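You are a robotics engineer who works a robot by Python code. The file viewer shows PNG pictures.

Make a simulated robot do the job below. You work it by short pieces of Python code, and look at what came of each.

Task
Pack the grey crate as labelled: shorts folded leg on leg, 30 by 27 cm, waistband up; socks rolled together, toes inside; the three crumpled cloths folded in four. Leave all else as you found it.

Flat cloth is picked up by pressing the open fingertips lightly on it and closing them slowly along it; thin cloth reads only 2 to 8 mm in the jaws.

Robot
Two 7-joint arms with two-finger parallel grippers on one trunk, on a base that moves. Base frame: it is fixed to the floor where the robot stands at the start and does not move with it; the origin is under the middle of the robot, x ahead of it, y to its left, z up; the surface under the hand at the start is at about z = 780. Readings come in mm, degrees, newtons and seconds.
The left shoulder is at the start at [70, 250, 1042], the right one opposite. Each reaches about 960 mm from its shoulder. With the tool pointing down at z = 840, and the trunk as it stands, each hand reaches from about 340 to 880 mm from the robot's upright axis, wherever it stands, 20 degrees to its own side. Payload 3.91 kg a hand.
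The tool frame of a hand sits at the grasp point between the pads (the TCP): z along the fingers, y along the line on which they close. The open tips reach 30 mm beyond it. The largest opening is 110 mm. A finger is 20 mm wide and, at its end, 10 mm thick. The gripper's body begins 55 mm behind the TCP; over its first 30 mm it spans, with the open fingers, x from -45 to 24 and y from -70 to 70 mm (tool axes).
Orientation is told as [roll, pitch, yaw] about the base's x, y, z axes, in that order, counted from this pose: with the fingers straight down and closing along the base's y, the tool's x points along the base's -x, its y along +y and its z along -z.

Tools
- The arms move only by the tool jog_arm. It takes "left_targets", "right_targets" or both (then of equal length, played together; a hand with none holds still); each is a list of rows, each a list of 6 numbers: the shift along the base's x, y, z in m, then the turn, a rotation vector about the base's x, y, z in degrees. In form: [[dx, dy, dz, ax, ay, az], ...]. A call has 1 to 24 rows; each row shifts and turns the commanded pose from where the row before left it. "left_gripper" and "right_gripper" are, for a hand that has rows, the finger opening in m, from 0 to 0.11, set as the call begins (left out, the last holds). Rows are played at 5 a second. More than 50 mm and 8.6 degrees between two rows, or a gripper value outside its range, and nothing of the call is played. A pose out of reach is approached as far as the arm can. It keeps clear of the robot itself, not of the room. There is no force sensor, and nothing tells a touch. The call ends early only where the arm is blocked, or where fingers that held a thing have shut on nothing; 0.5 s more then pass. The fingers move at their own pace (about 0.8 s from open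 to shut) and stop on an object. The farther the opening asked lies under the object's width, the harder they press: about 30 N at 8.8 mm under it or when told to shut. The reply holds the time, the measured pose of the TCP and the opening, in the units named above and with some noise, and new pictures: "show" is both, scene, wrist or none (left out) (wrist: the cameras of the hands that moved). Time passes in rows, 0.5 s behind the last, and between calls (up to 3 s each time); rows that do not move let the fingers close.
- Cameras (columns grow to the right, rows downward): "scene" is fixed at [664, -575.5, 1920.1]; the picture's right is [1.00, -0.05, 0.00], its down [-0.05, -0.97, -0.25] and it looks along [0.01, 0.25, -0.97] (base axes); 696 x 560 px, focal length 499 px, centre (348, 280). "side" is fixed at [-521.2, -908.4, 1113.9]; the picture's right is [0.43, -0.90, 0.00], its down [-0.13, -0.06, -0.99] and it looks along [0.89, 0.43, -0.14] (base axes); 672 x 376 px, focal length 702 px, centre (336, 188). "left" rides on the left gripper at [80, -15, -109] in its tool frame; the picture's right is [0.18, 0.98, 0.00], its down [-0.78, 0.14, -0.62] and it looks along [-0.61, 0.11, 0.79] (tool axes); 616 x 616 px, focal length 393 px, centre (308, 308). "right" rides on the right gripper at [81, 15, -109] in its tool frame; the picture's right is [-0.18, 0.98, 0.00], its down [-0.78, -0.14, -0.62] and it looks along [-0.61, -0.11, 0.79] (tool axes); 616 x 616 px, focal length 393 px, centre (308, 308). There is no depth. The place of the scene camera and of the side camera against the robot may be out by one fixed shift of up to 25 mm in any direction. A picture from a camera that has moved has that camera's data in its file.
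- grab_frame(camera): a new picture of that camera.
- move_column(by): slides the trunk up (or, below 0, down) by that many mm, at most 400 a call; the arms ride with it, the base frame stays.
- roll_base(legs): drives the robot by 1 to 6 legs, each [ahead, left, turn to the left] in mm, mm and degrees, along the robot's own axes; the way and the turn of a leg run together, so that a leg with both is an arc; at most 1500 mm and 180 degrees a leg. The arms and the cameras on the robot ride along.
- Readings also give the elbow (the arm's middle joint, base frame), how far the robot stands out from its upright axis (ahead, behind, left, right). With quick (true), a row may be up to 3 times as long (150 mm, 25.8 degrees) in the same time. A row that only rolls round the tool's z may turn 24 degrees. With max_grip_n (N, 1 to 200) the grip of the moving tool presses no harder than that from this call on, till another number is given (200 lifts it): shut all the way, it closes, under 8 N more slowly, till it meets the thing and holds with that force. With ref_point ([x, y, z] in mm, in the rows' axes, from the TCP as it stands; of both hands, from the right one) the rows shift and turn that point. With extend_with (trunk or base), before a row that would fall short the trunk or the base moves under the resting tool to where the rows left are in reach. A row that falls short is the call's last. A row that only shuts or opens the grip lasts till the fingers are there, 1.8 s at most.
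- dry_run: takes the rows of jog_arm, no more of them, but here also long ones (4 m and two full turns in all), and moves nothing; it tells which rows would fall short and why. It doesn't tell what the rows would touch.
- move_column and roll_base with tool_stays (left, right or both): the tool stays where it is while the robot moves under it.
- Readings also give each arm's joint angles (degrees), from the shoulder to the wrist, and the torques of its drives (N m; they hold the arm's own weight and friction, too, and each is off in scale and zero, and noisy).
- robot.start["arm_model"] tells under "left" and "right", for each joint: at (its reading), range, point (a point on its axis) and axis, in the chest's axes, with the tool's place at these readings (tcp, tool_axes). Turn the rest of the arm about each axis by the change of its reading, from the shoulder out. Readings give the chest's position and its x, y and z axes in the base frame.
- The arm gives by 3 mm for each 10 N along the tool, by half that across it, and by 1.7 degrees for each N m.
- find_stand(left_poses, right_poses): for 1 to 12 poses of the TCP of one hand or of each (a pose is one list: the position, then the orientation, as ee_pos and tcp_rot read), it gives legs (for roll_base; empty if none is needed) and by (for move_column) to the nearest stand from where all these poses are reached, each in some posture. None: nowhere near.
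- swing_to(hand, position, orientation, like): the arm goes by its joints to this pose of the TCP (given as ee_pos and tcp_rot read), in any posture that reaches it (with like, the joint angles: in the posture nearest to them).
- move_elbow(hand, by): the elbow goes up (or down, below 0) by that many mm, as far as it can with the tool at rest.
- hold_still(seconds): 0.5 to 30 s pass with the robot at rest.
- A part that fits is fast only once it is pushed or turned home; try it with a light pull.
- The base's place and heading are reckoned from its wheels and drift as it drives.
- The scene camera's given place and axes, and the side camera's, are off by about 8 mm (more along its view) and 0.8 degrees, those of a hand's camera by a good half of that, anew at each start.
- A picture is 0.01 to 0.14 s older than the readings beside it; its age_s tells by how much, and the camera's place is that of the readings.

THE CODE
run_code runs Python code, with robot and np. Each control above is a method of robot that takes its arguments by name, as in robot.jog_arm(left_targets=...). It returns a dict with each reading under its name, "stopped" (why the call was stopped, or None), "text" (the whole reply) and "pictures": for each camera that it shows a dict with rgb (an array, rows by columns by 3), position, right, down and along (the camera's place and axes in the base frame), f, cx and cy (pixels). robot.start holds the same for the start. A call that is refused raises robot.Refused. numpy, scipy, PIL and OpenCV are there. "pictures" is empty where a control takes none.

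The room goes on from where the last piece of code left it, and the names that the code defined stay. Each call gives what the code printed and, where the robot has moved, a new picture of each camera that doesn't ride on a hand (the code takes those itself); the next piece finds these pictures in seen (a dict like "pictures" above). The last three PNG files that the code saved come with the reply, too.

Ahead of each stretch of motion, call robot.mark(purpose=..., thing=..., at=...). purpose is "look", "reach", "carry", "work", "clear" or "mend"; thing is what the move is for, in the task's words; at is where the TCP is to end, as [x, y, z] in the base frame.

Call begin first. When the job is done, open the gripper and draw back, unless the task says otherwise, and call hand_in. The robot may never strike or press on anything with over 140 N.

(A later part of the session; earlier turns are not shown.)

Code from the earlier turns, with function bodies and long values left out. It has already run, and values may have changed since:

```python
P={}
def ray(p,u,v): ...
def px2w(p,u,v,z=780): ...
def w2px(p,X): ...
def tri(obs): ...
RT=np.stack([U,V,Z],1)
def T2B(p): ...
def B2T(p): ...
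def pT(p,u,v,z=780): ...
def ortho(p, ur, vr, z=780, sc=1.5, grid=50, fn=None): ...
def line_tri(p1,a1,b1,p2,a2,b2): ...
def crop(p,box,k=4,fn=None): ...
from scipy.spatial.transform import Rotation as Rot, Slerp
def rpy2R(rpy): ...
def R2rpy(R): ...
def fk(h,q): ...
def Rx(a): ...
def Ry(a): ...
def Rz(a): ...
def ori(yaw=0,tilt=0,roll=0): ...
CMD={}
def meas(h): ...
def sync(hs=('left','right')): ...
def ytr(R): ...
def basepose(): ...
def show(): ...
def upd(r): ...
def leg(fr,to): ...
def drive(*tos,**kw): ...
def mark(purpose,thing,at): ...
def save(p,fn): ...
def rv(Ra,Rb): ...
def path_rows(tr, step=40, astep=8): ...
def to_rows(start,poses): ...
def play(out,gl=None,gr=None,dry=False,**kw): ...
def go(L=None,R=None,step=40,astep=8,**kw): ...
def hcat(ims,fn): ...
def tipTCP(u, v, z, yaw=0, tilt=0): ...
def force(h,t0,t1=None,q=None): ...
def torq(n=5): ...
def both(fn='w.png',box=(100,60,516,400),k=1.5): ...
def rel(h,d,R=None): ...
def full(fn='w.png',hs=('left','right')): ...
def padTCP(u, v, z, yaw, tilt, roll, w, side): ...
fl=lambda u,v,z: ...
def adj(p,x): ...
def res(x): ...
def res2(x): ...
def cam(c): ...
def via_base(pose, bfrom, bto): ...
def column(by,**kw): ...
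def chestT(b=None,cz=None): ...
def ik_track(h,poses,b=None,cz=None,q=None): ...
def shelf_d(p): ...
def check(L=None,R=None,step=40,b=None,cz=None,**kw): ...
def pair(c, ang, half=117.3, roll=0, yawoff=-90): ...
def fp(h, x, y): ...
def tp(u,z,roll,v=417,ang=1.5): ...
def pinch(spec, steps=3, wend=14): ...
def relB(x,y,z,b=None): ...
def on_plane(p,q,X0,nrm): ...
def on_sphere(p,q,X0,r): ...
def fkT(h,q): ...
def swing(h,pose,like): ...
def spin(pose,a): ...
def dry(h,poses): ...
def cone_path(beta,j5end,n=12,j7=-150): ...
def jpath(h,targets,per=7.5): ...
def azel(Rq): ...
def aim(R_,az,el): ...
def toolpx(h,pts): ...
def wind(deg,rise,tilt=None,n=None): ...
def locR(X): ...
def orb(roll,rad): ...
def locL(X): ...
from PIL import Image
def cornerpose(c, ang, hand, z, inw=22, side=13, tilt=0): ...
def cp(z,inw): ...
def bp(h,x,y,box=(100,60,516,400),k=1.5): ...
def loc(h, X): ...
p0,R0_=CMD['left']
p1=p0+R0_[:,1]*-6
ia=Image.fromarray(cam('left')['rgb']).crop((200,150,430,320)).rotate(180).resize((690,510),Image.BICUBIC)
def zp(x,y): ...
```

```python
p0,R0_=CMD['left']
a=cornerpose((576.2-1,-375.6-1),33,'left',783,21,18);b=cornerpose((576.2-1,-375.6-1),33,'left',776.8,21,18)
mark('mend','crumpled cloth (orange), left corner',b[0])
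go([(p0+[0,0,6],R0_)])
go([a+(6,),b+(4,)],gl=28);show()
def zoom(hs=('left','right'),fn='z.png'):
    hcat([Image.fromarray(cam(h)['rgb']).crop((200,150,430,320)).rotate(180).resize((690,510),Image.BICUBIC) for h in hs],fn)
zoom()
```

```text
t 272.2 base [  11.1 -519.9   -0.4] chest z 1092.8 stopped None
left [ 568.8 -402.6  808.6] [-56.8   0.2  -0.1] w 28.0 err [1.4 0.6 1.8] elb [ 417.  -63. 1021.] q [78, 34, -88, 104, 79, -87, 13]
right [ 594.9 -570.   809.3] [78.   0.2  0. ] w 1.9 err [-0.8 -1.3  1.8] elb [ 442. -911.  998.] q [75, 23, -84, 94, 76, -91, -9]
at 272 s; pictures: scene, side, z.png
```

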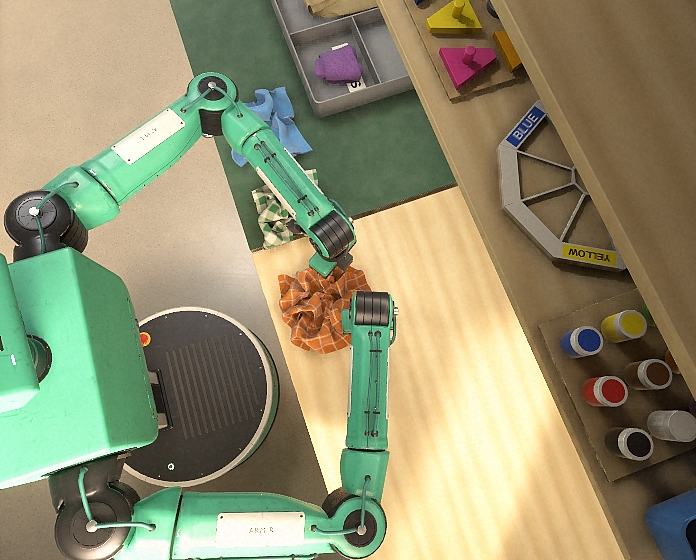

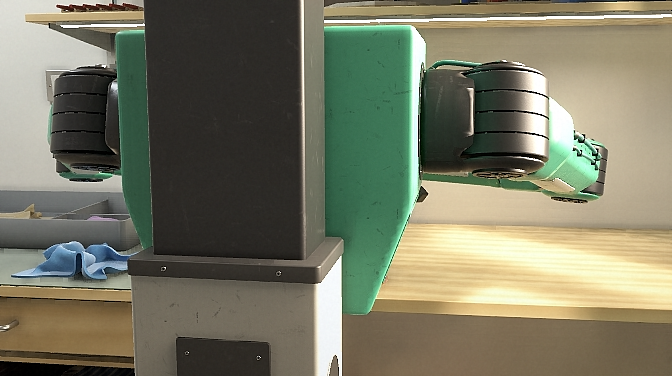

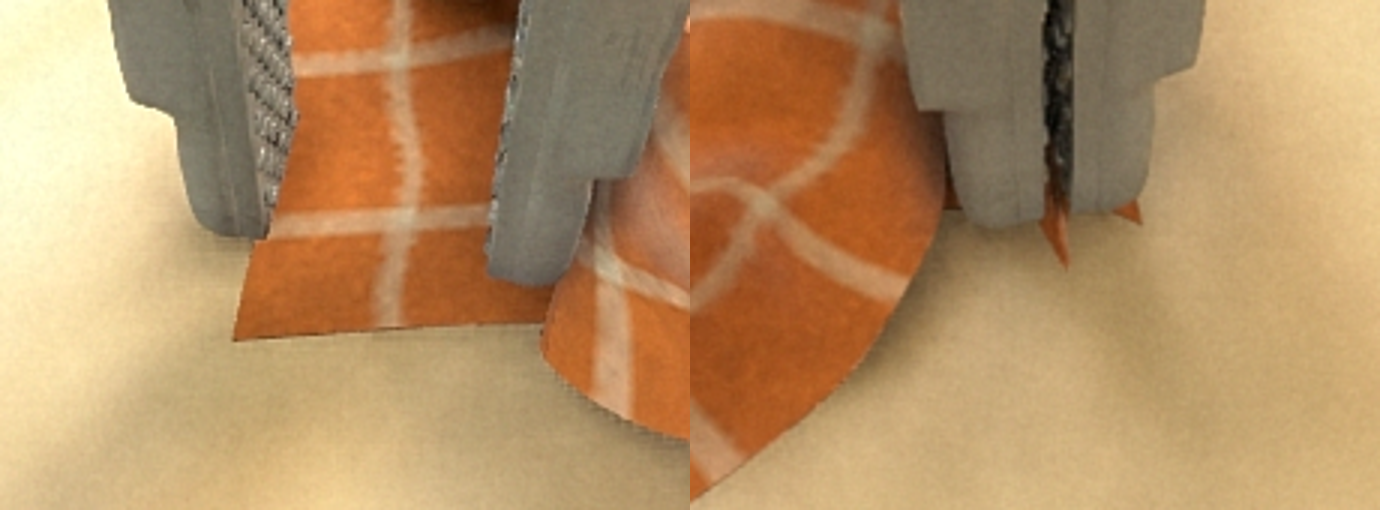

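```python
p0,R0_=CMD['left']
# roll so that the +y (outer) finger is lower
Rn=Rot.from_rotvec(R0_[:,0]*np.radians(1.5)).as_matrix()@R0_
print('outer finger dz',(Rn[:,1]*14)[2])
p1=p0+R0_[:,2]*30-Rn[:,2]*30+[0,0,-.7]
go([(p1,Rn)]);go([(p1,Rn)],gl=19);show();zoom(('left',))
```

```text
outer finger dz -0.36647727631022425
t 273.3 base [  11.1 -519.9   -0.4] chest z 1092.8 stopped None
left [ 569.7 -401.8  808.6] [-57.1   0.1  -1.4] w 18.2 err [1.7 0.9 2.5] elb [ 417.  -62. 1020.] q [77, 34, -88, 103, 80, -87, 12]
right [ 594.9 -570.   809.2] [78.   0.2  0. ] w 1.9 err [-0.8 -1.3  1.7] elb [ 442. -911.  998.] q [75, 23, -84, 94, 76, -91, -9]
at 273 s; pictures: scene, side, z.png
```

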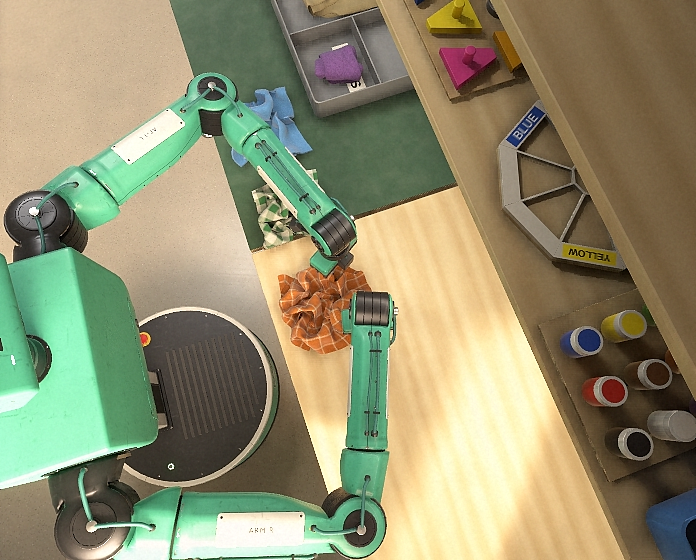

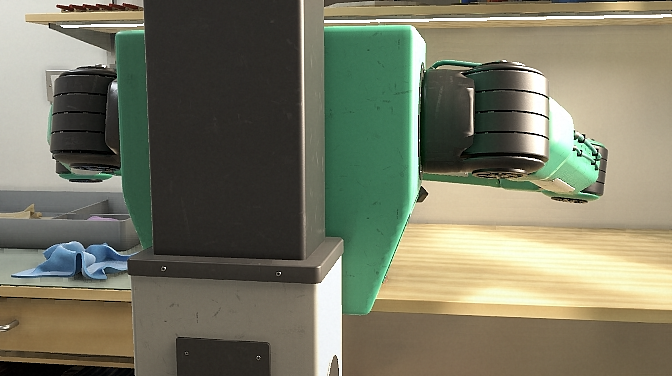

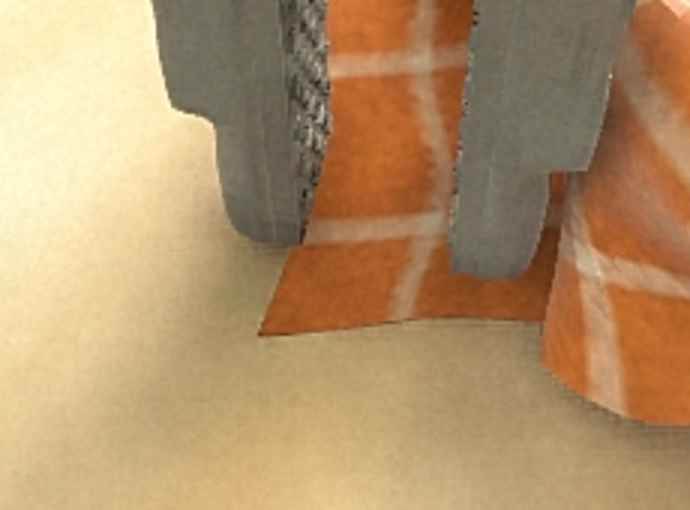

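```python
def rolled(tip,Rb,deg,w=0):
    # pose with the hand rolled so that the +y finger is lower (deg>0); the lower finger's pad edge is at tip height
    Rn=Rot.from_rotvec(Rb[:,0]*np.radians(deg)).as_matrix()@Rb
    return np.array(tip,float)-Rn[:,2]*30+[0,0,abs(np.sin(np.radians(deg)))*w/2],Rn
Rb=ori(-57);p0,Rc=CMD['left'];tip=p0+Rc[:,2]*30;tip[2]=0
t1=tip-Rb[:,1]*5+Rb[:,0]*3
go([rolled(tip+[0,0,783],Rb,2,19)])
go([rolled(t1+[0,0,783],Rb,3,13),rolled(t1+[0,0,777],Rb,3,13)+(4,)],gl=13)
zoom(('left',),'z0.png')
go([rolled(t1+[0,0,776.6],Rb,3,30)],gl=30)
go([rolled(t1+[0,0,776.6],Rb,2.5,48)],gl=48)
show();zoom(('left',))
```

```text
t 276.0 base [  11.1 -519.9   -0.4] chest z 1092.3 stopped None
left [ 563.9 -402.1  809.7] [-57.1   0.1  -2.5] w 47.8 err [1.2 0.5 2.1] elb [ 416.  -59. 1023.] q [78, 35, -88, 103, 82, -87, 12]
right [ 594.9 -570.   809.2] [78.   0.2  0. ] w 1.9 err [-0.8 -1.3  1.7] elb [ 442. -911.  998.] q [75, 23, -84, 94, 76, -91, -9]
at 276 s; pictures: scene, side, z0.png, z.png
```

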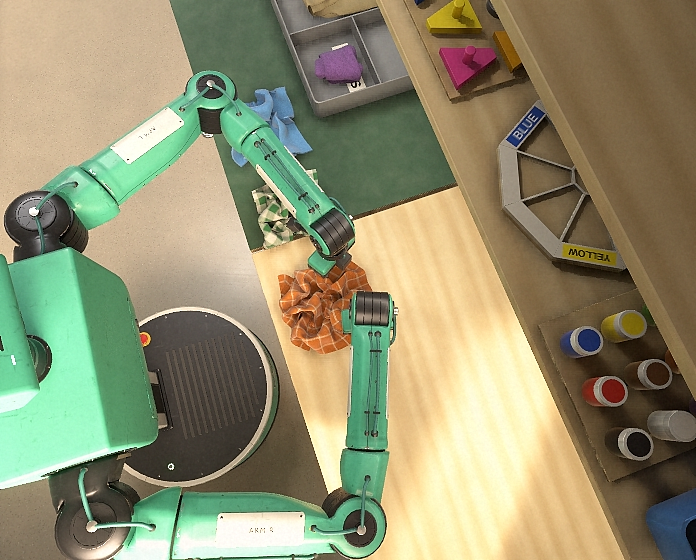

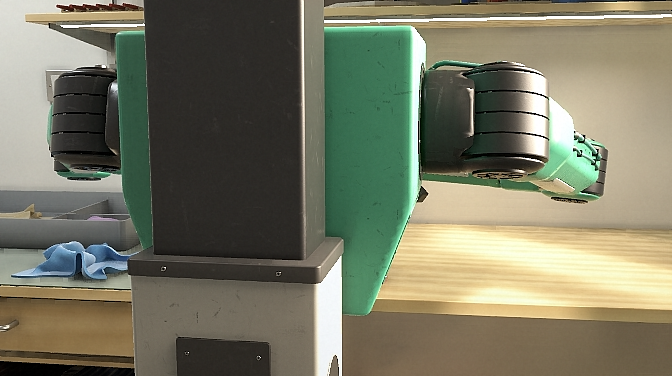

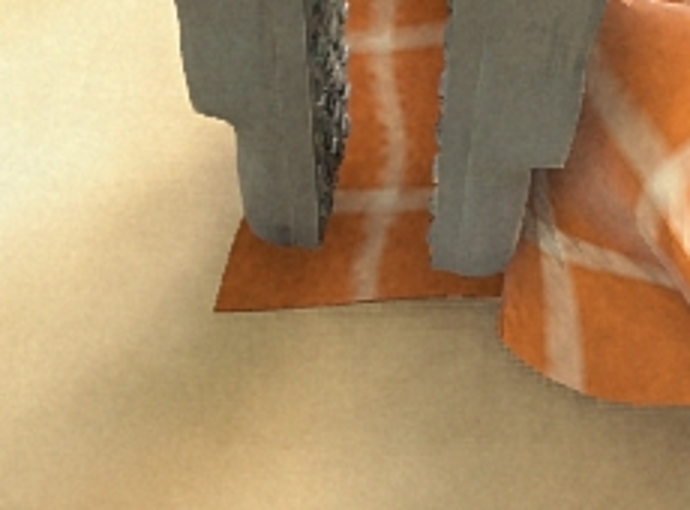

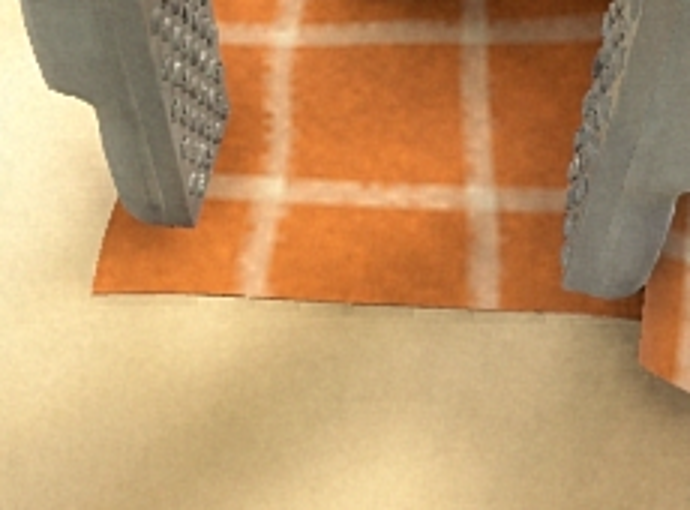

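```python
pz=rolled(t1+[0,0,776.8],Rb,0.2,0)
go([pz]);go([pz],gl=34);zoom(('left',),'z0.png');show()
```

```text
t 277.4 base [  11.1 -519.9   -0.4] chest z 1092.3 stopped None
left [ 563.  -402.9  808.6] [-57.2   0.2   0. ] w 33.9 err [1.3 0.4 1.8] elb [ 418.  -61. 1024.] q [78, 35, -89, 105, 79, -87, 13]
right [ 594.9 -570.   809.3] [78.   0.2  0. ] w 1.9 err [-0.8 -1.3  1.8] elb [ 442. -911.  998.] q [75, 23, -84, 94, 76, -91, -9]
at 277 s; pictures: scene, side, z0.png
```

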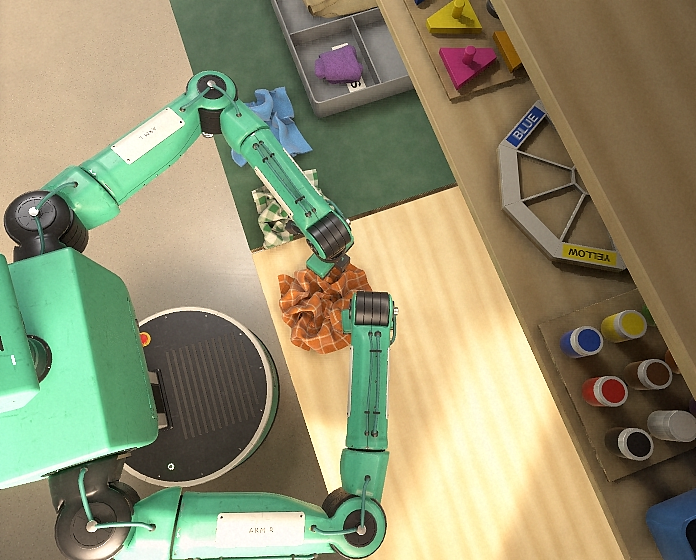

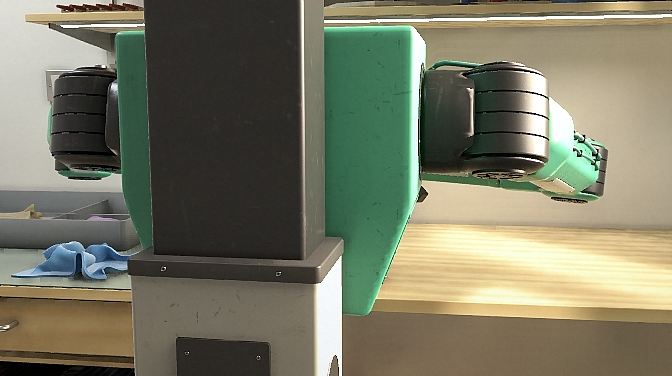

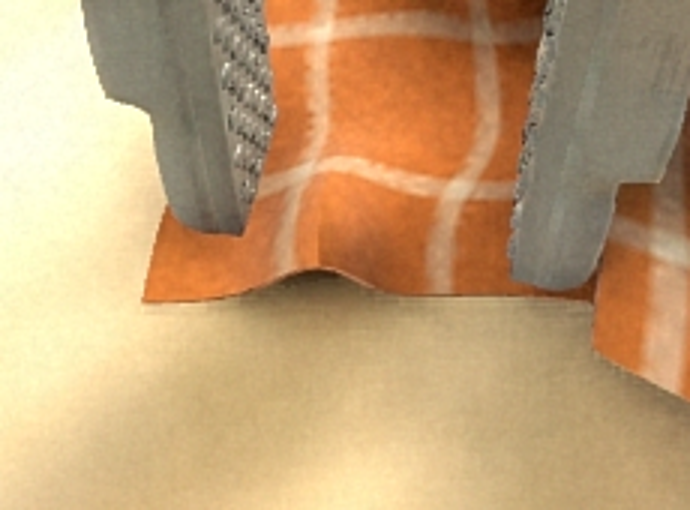

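```python
go([pz],gl=18);go([pz],gl=0);zoom();show()
```

```text
t 279.2 base [  11.1 -519.9   -0.4] chest z 1092.3 stopped None
left [ 563.4 -403.1  809.5] [-57.1   0.1  -0.1] w 1.9 err [1.8 0.2 2.7] elb [ 418.  -61. 1024.] q [78, 34, -89, 104, 79, -87, 13]
right [ 594.9 -570.   809.2] [78.   0.2  0. ] w 1.9 err [-0.8 -1.3  1.7] elb [ 442. -911.  998.] q [75, 23, -84, 94, 76, -91, -9]
at 279 s; pictures: scene, side, z.png
```

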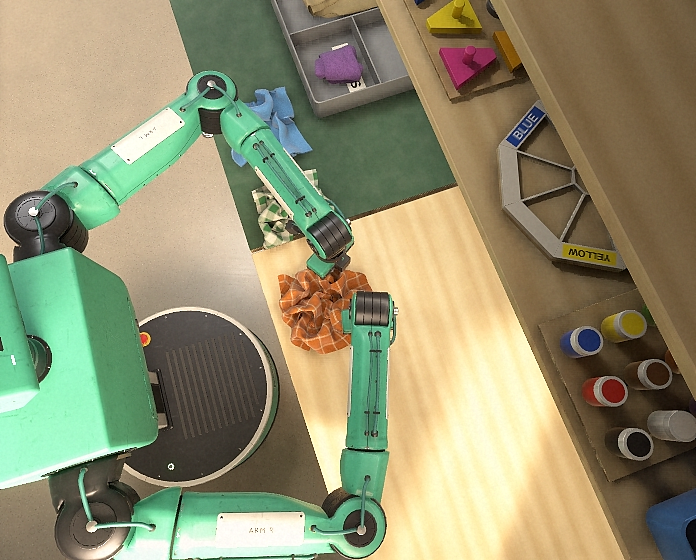

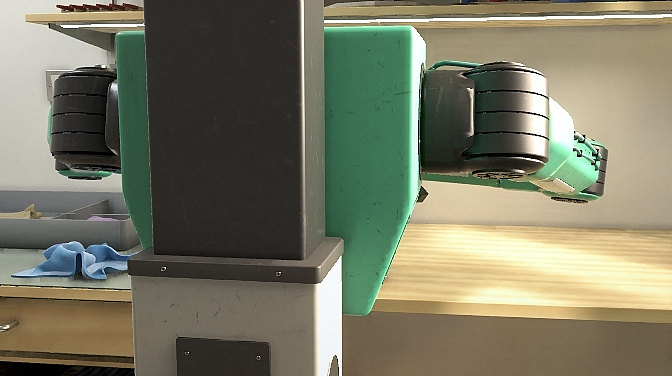

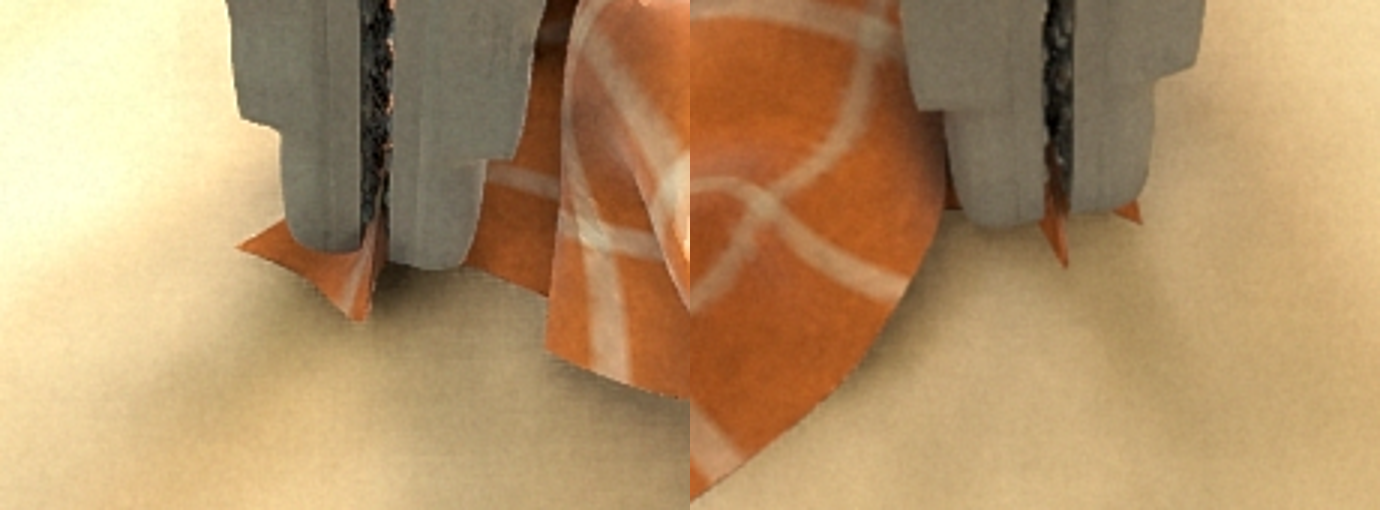

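```python
def two(u,vc,sep,z,roll=0,vee=0,dzl=0):
    # fingertips at (u, vc±sep/2, z); roll>0: fingers point forward (+u); vee>0: fingers point inward
    out=[]
    for s,yw in((1,-90),(-1,90)):
        R=Ry(-roll)@ori(yw,vee,0)
        out.append((np.array([u,vc+s*sep/2,z+(dzl if s>0 else 0)])-R[:,2]*30,R))
    return out
print([x[1][:,2].round(2) for x in two(0,0,100,0,20,10)])
a=two(585,-500,205,830);b=two(590,-510,245,930)
mark('work','crumpled cloth (orange): spread',b[0][0])
go([a[0]+(20,),b[0]+(30,)],[a[1]+(20,),b[1]+(30,)]);show();full()
ortho(cam('scene'),(400,700),(-700,-300),900,3,fn='o.png')
```

```text
[array([ 0.3, -0.2, -0.9]), array([ 0.3,  0.2, -0.9])]
t 282.1 base [  11.1 -519.9   -0.4] chest z 1094.8 stopped None
left [ 590.2 -387.6  959.7] [-89.8  -0.2  -0.1] w 1.9 err [ 0.2 -0.1 -0.3] elb [ 423.  -60. 1103.] q [91, 35, -83, 101, 92, -98, -23]
right [ 588.7 -633.5  959.3] [89.7  0.2  0. ] w 1.9 err [-1.3 -1.  -0.7] elb [ 430. -963. 1079.] q [86, 31, -77, 100, 89, -101, -22]
at 282 s; pictures: scene, side, w.png, o.png
```

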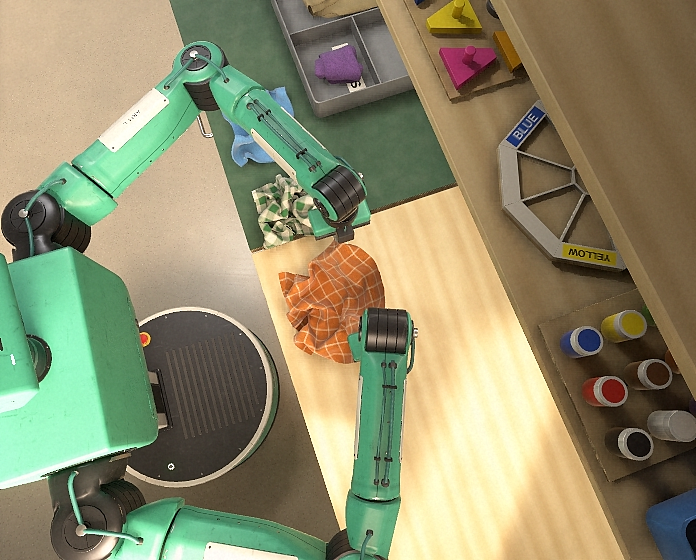

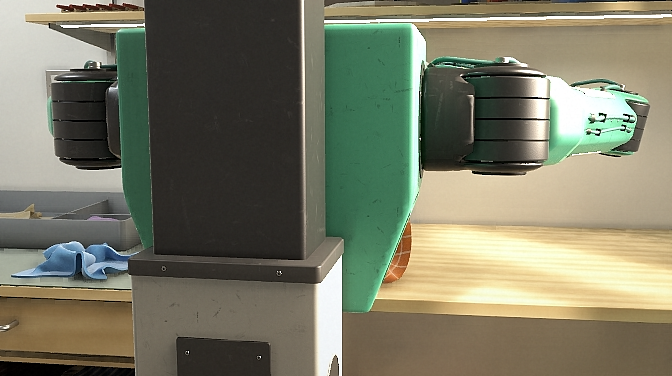

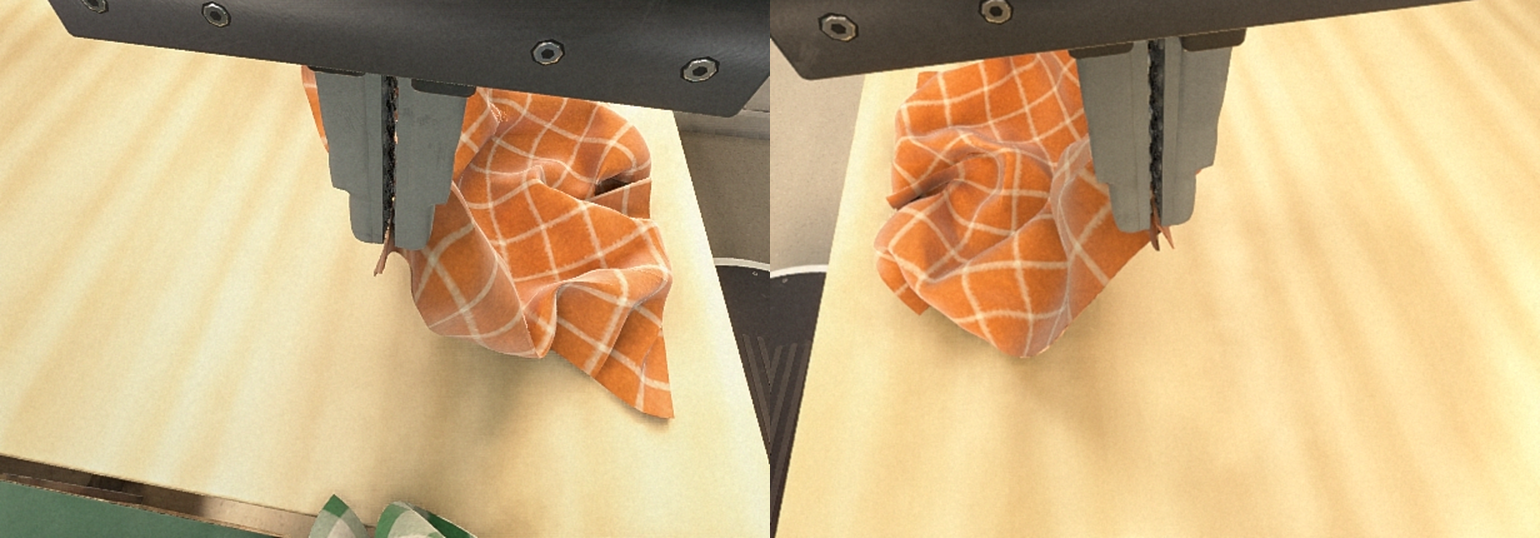

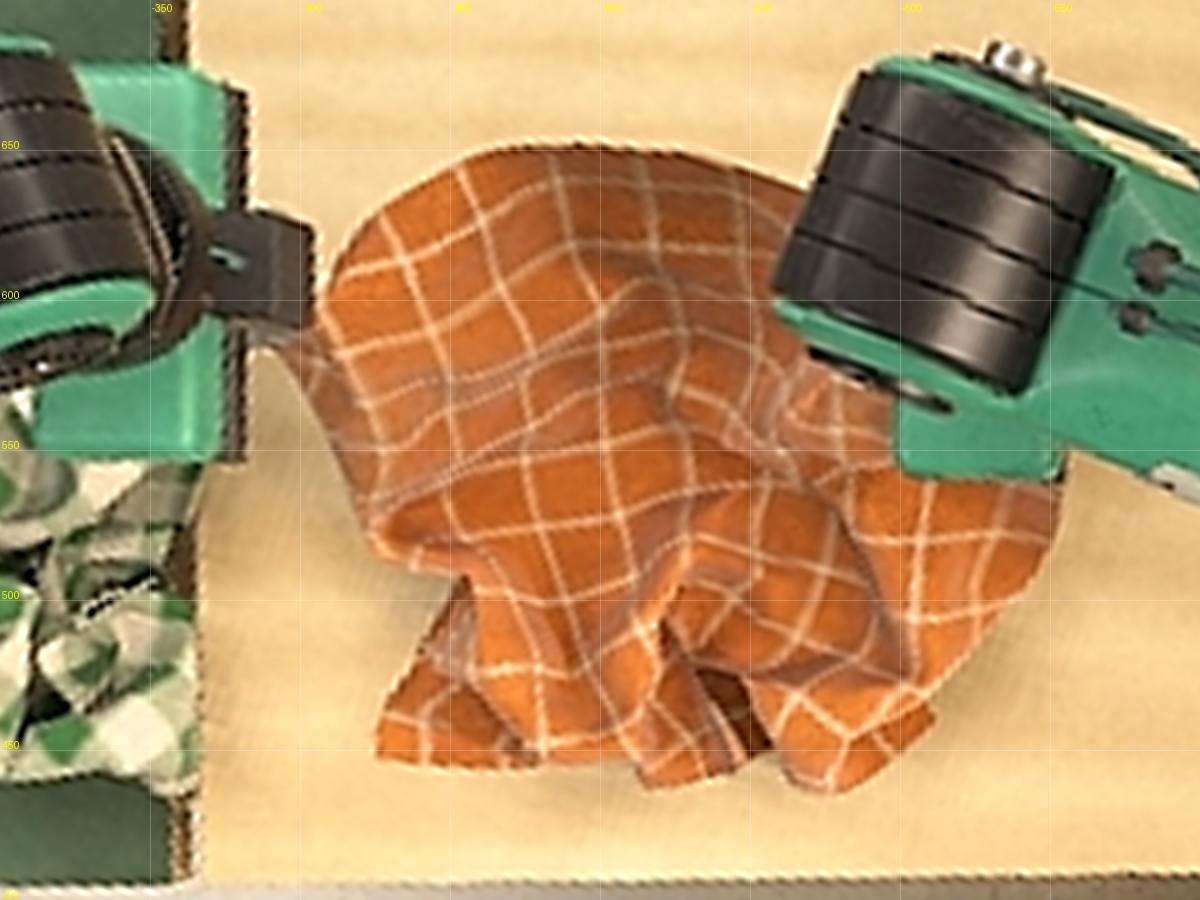

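```python
b=two(595,-515,280,950)
mark('work','crumpled cloth (orange): spread',b[0][0]+[0,0,170])
go([b[0]+(15,)],[b[1]+(15,)]);column(170);show();full()
ortho(cam('scene'),(450,750),(-720,-320),1110,3,fn='o.png')
```

```text
t 286.1 base [  11.1 -519.9   -0.4] chest z 1261.5 stopped None
left [ 596.3 -374.8 1148.6] [-89.8  -0.2  -0.2] w 1.9 err [0. 0. 0.] elb [ 418.  -53. 1283.] q [93, 36, -82, 100, 94, -99, -25]
right [ 594.5 -655.9 1148.3] [90.1  0.2  0.1] w 1.9 err [0. 0. 0.] elb [ 422. -979. 1267.] q [90, 34, -78, 100, 92, -101, -24]
at 287 s; pictures: scene, side, w.png, o.png
```

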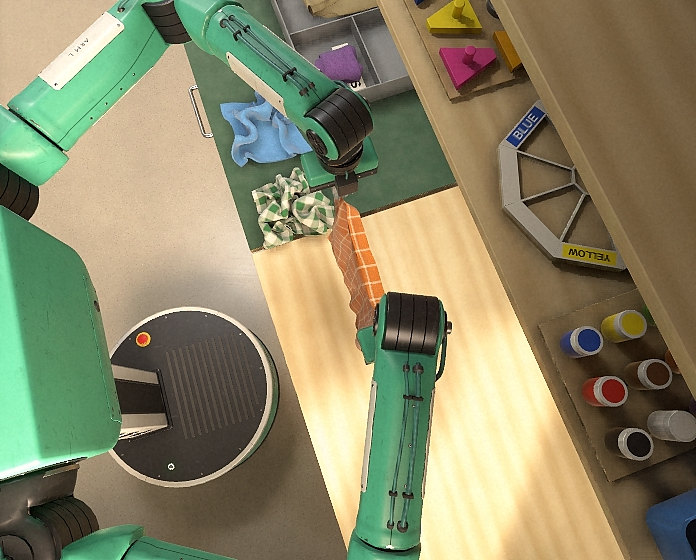

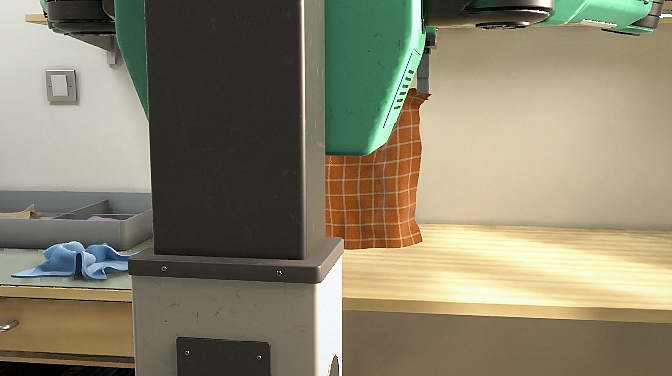

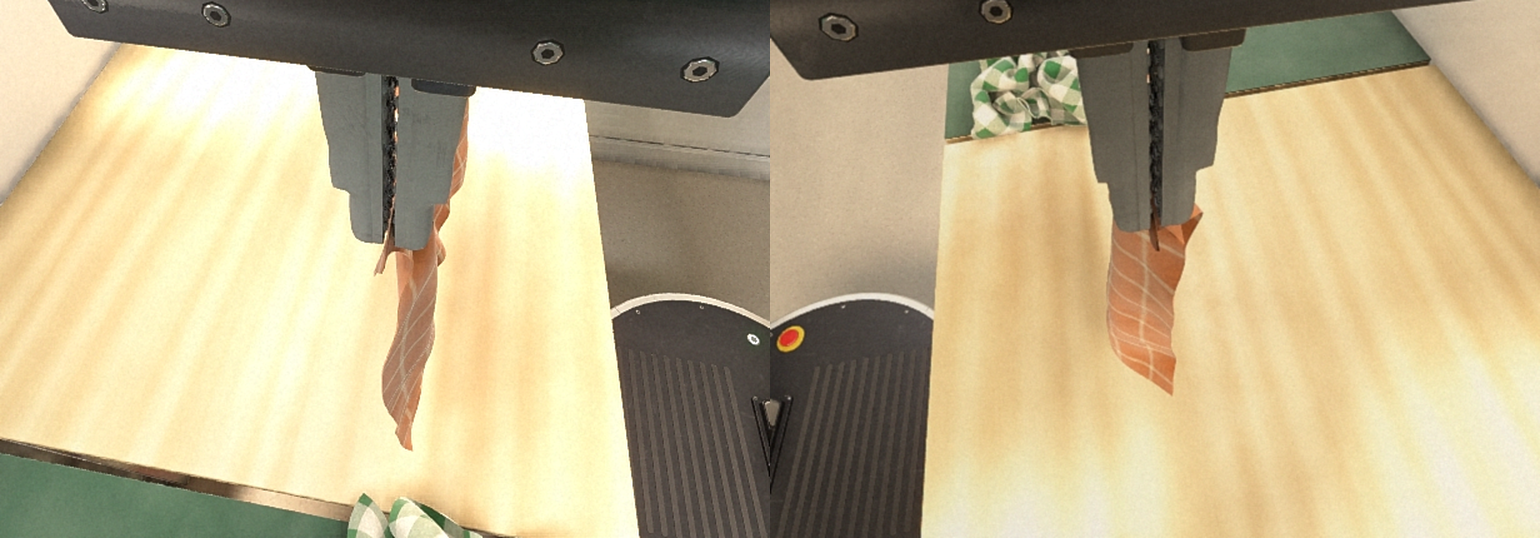

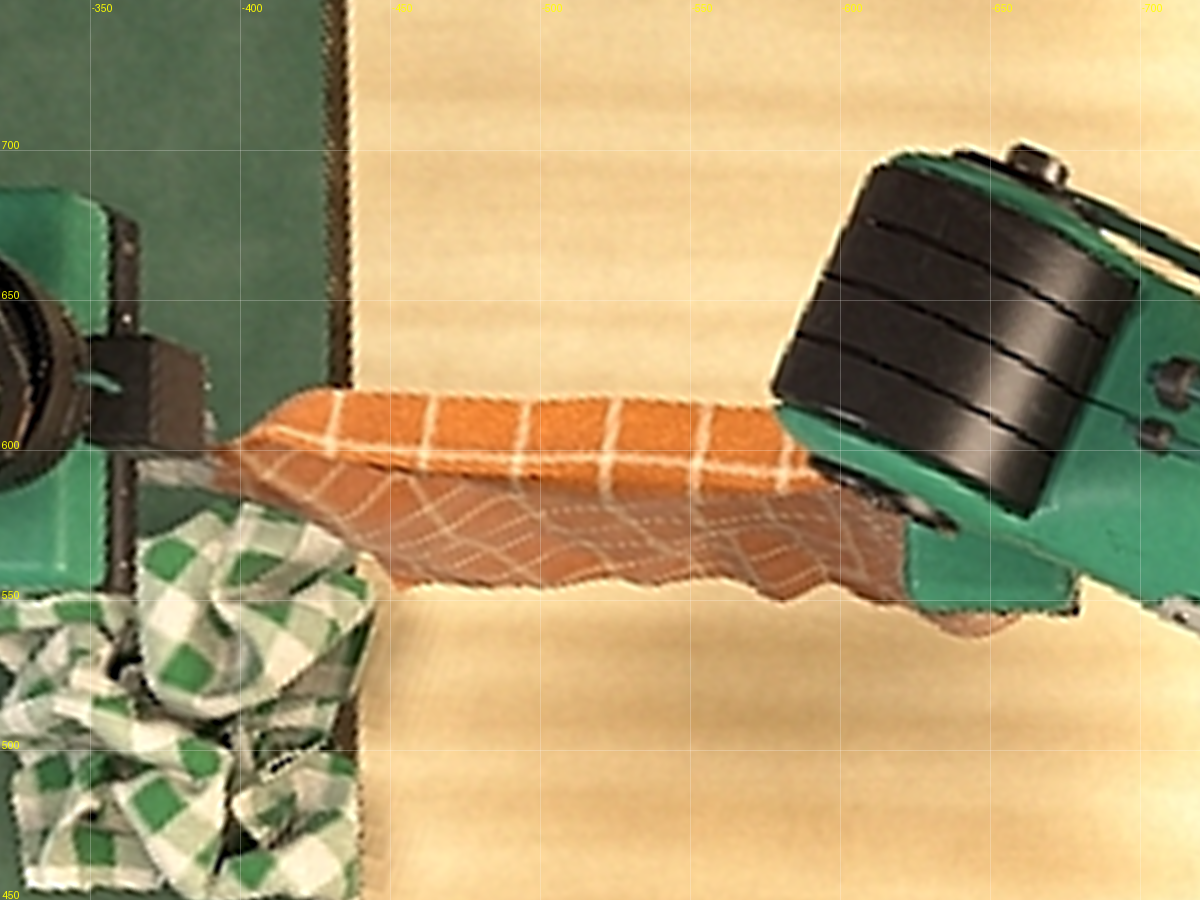

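```python
ps=cam('side')
Image.fromarray(ps['rgb']).crop((310,70,450,260)).resize((840,1140),Image.BICUBIC).save('z.png')
X,e=tri([(ps,422,241),(P['right'],*fp('right',1172,394))]);print(B2T(X).round(1),e)
# left bottom corner: scene ortho px (398,589) at z=1110
q=w2px(P['scene'],T2B([750-589/3,-320-398/3,1110]))
X,e=tri([(P['scene'],*q),(P['left'],*fp('left',411,450))]);print(B2T(X).round(1),e)
def hit_u(p,x,y,u):
    o=B2T(p['position']);d=RT.T@ray(p,x,y);return o+d*(u-o[0])/d[0]
for xy in[(422,241),(400,248),(360,249),(328,249),(430,96)]: print(xy,hit_u(ps,*xy,595).round(1))
```

```text
[ 607.4 -662.7  834.2] [array([-2.5, -0.6]), array([-0.8, -5.6])]
[ 575.8 -350.4  806.4] [array([-1.3,  0.1]), array([3. , 1.4])]
(422, 241) [ 595.  -667.9  835.9]
(400, 248) [ 595.  -625.7  821. ]
(360, 249) [ 595.  -547.6  816.9]
(328, 249) [ 595.  -484.1  815.2]
(430, 96) [ 595.  -680.2 1113. ]
at 289 s; pictures: z.png
```

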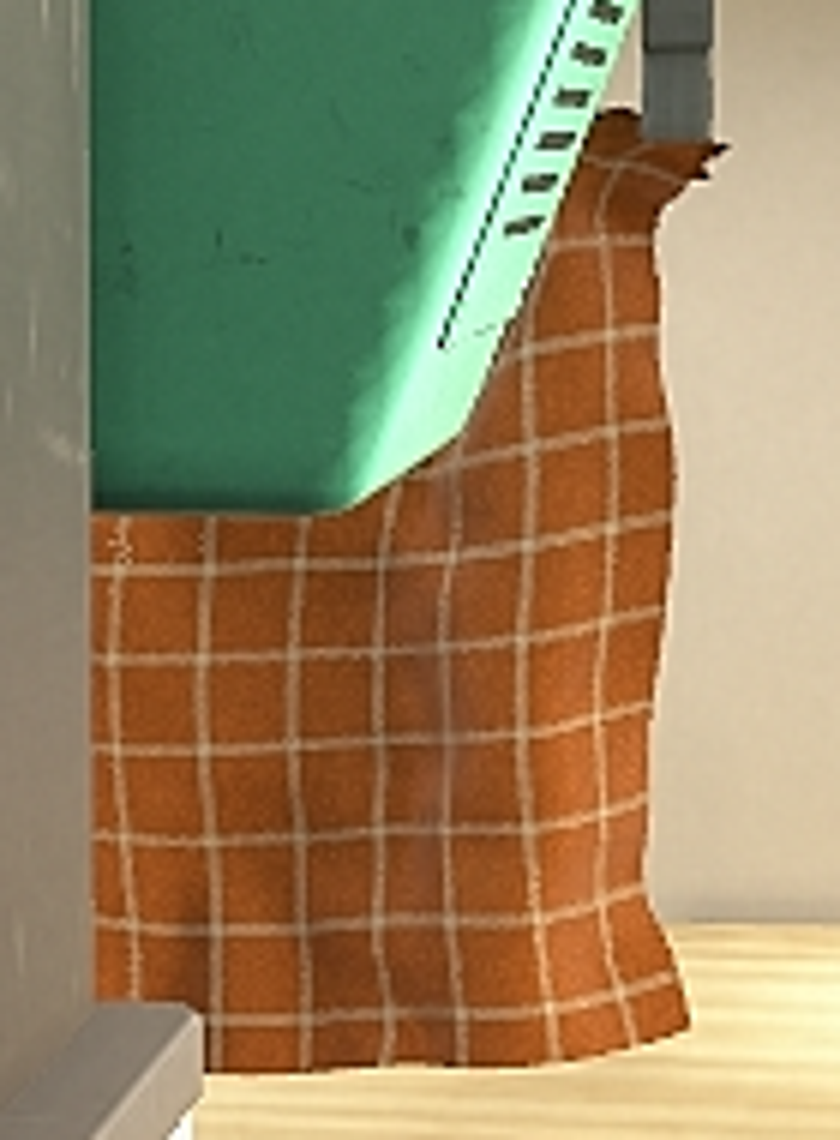

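```python
W=[two(680,-515,290,1108,12)+[25],two(655,-515,292,1080,9)+[20],two(560,-515,294,995,3)+[25],two(462,-515,294,905,0)+[25]]
def LR(W): return [w[0]+((w[2],) if len(w)>2 else ()) for w in W],[w[1]+((w[2],) if len(w)>2 else ()) for w in W]
check(*LR(W))
```

```text
left n 17 ikerr 0 shelf: elb 315 wr 108 cam 93 | elb vmin -66 zmin 1177 cam zmin 1044 end [ 376.  -11. 1177.] | lim [ 77.  57.  53.  23.  73.  18. 140.] q [ 74.  44. -94. 121.  72. -83. -11.]
right n 17 ikerr 0 shelf: elb 312 wr 108 cam 93 | elb vmin -1021 zmin 1158 cam zmin 1044 end [  374. -1021.  1158.] | lim [ 80.  54.  56.  24.  75.  16. 140.] q [ 71.  41. -91. 120.  71. -86. -11.]
dry 17 every row is in reach
at 289 s; pictures: scene, side
```

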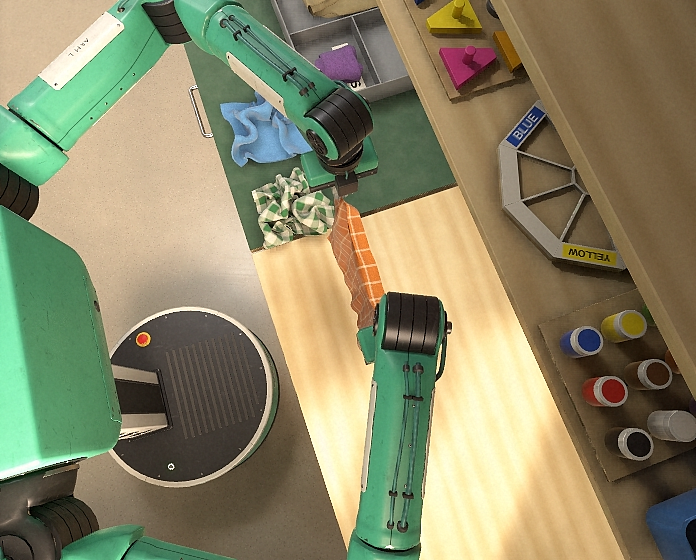

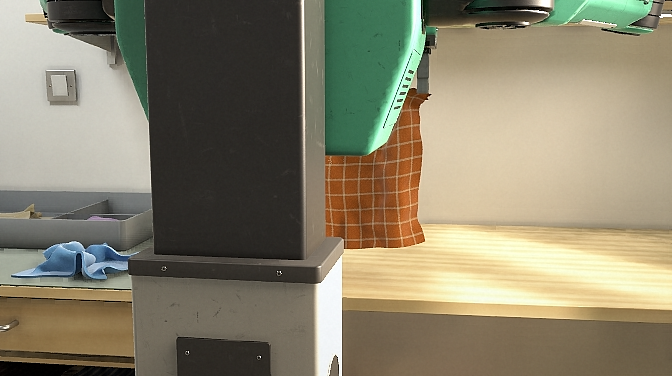

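```python
W=[two(680,-522,290,1108,12)+[25],two(655,-522,292,1080,9)+[20],two(560,-522,294,995,3)+[25],two(462,-522,294,905,0)+[25]]
mark('work','crumpled cloth (orange): lay out flat',W[-1][0][0])
go(*LR(W));show();full()
ortho(cam('scene'),(400,720),(-730,-300),780,3,fn='o.png')
hcat([ortho(P['left'],(430,720),(-520,-320),780,3,grid=20),ortho(P['right'],(430,720),(-730,-530),780,3,grid=20)],'o2.png')
```

```text
t 293.1 base [  11.1 -519.9   -0.4] chest z 1262.8 stopped None
left [ 461.1 -374.6  936.1] [-90.4   0.3   0. ] w 1.9 err [-0.9  0.4  1.1] elb [ 379.  -15. 1176.] q [74, 43, -94, 122, 72, -83, -10]
right [ 460.8 -669.2  936.8] [89.9  0.1 -0.2] w 1.9 err [-1.2 -0.2  1.8] elb [  368. -1028.  1160.] q [70, 43, -90, 122, 70, -86, -11]
at 293 s; pictures: scene, side, w.png, o.png, o2.png
```

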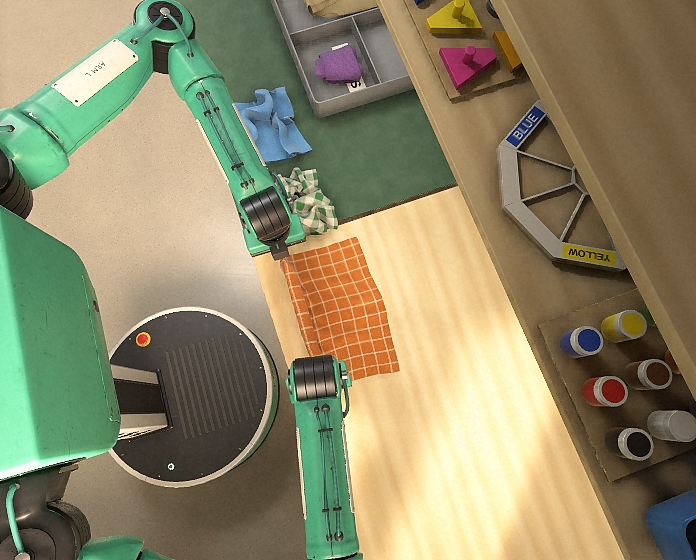

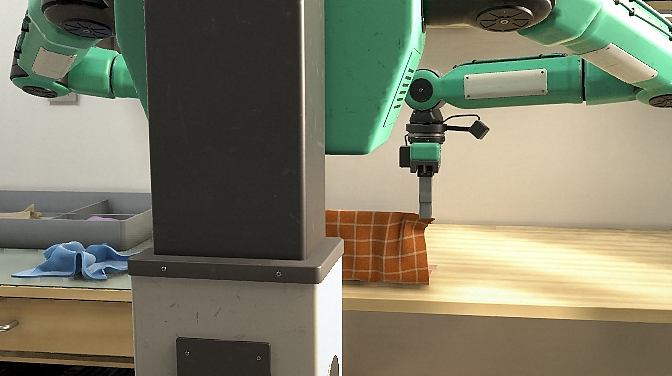

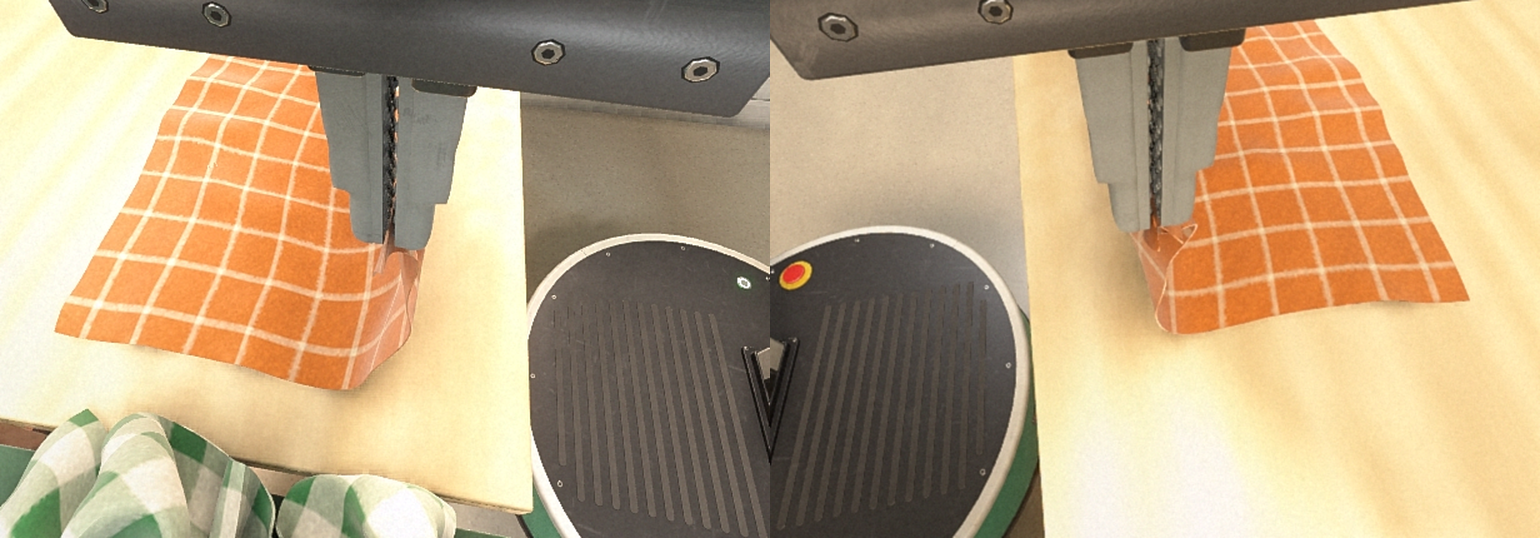

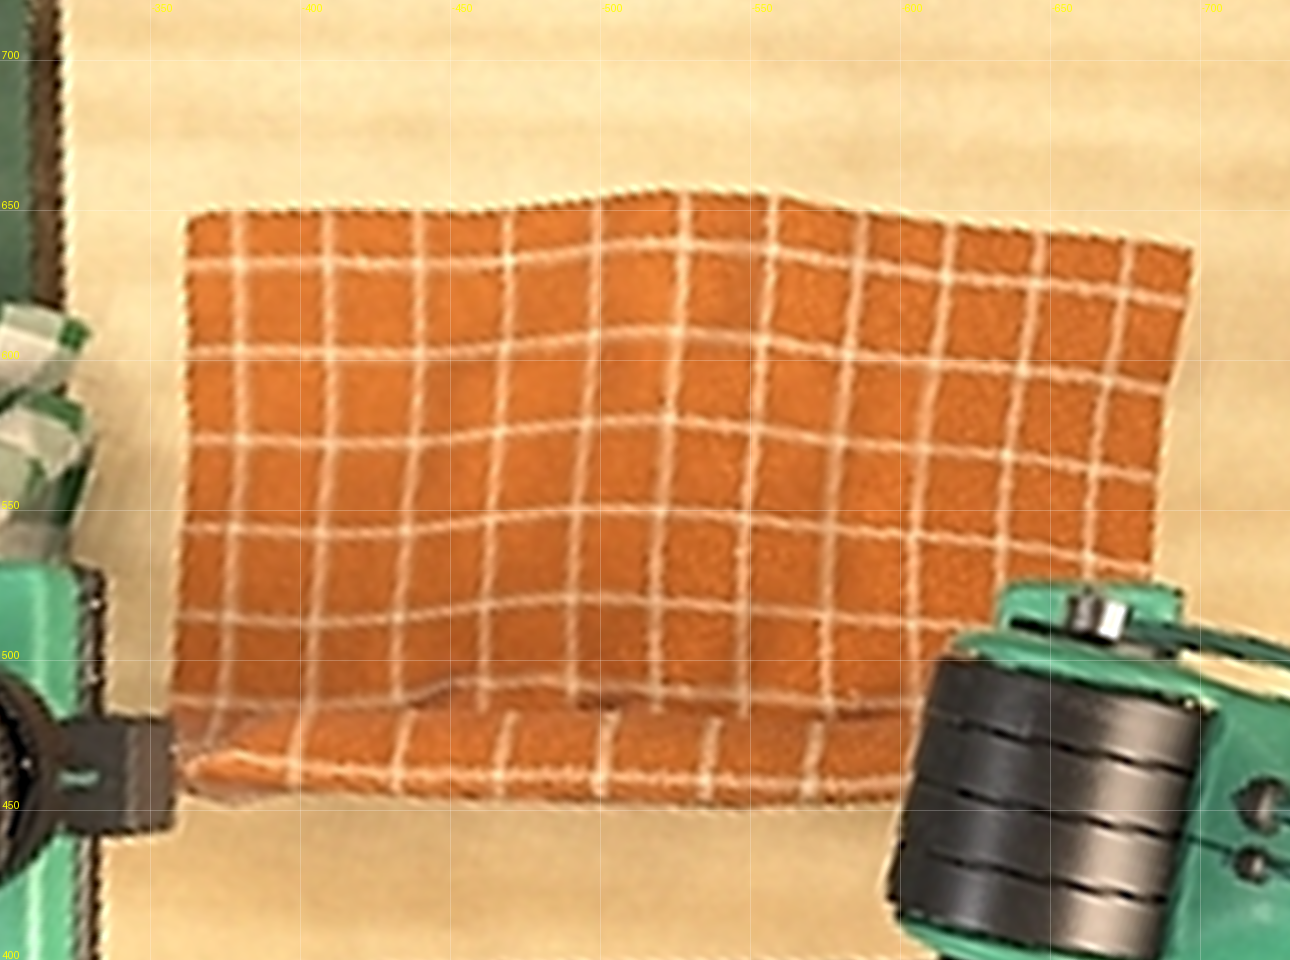

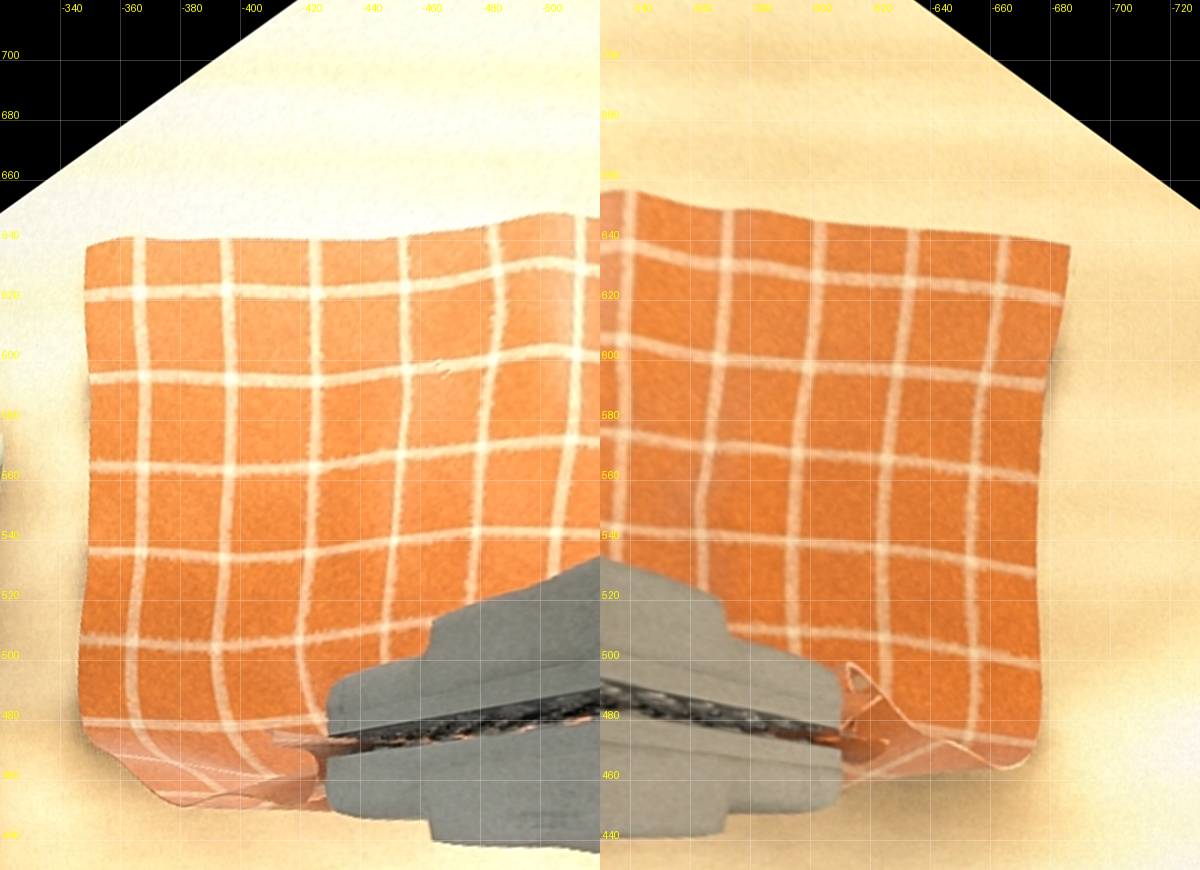

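```python
W=[]
for th,Rr in[(80,122),(62,123),(45,124),(28,126),(14,128),(7,129)]:
    W.append(two(478+Rr*np.cos(np.radians(th)),-519,298,785+Rr*np.sin(np.radians(th)))+[22])
mark('work','crumpled cloth (orange): first fold',W[-1][0][0])
go(*LR(W));show();full()
ortho(cam('scene'),(400,720),(-730,-300),780,3,fn='o.png')
hcat([ortho(P['left'],(500,680),(-460,-320),781,4,grid=20),ortho(P['right'],(500,680),(-710,-570),781,4,grid=20)],'o2.png')
```

```text
t 296.6 base [  11.1 -519.9   -0.4] chest z 1263.3 stopped None
left [ 605.4 -369.8  832.1] [-90.5   0.2   0.1] w 1.9 err [-0.7  0.2  1.4] elb [ 407.  -73. 1135.] q [68, 32, -95, 89, 71, -73, -30]
right [ 606.  -667.7  832. ] [90.  -0.  -0.3] w 1.9 err [-0.1  0.3  1.3] elb [ 399. -964. 1120.] q [66, 32, -91, 88, 69, -76, -31]
at 297 s; pictures: scene, side, w.png, o.png, o2.png
```

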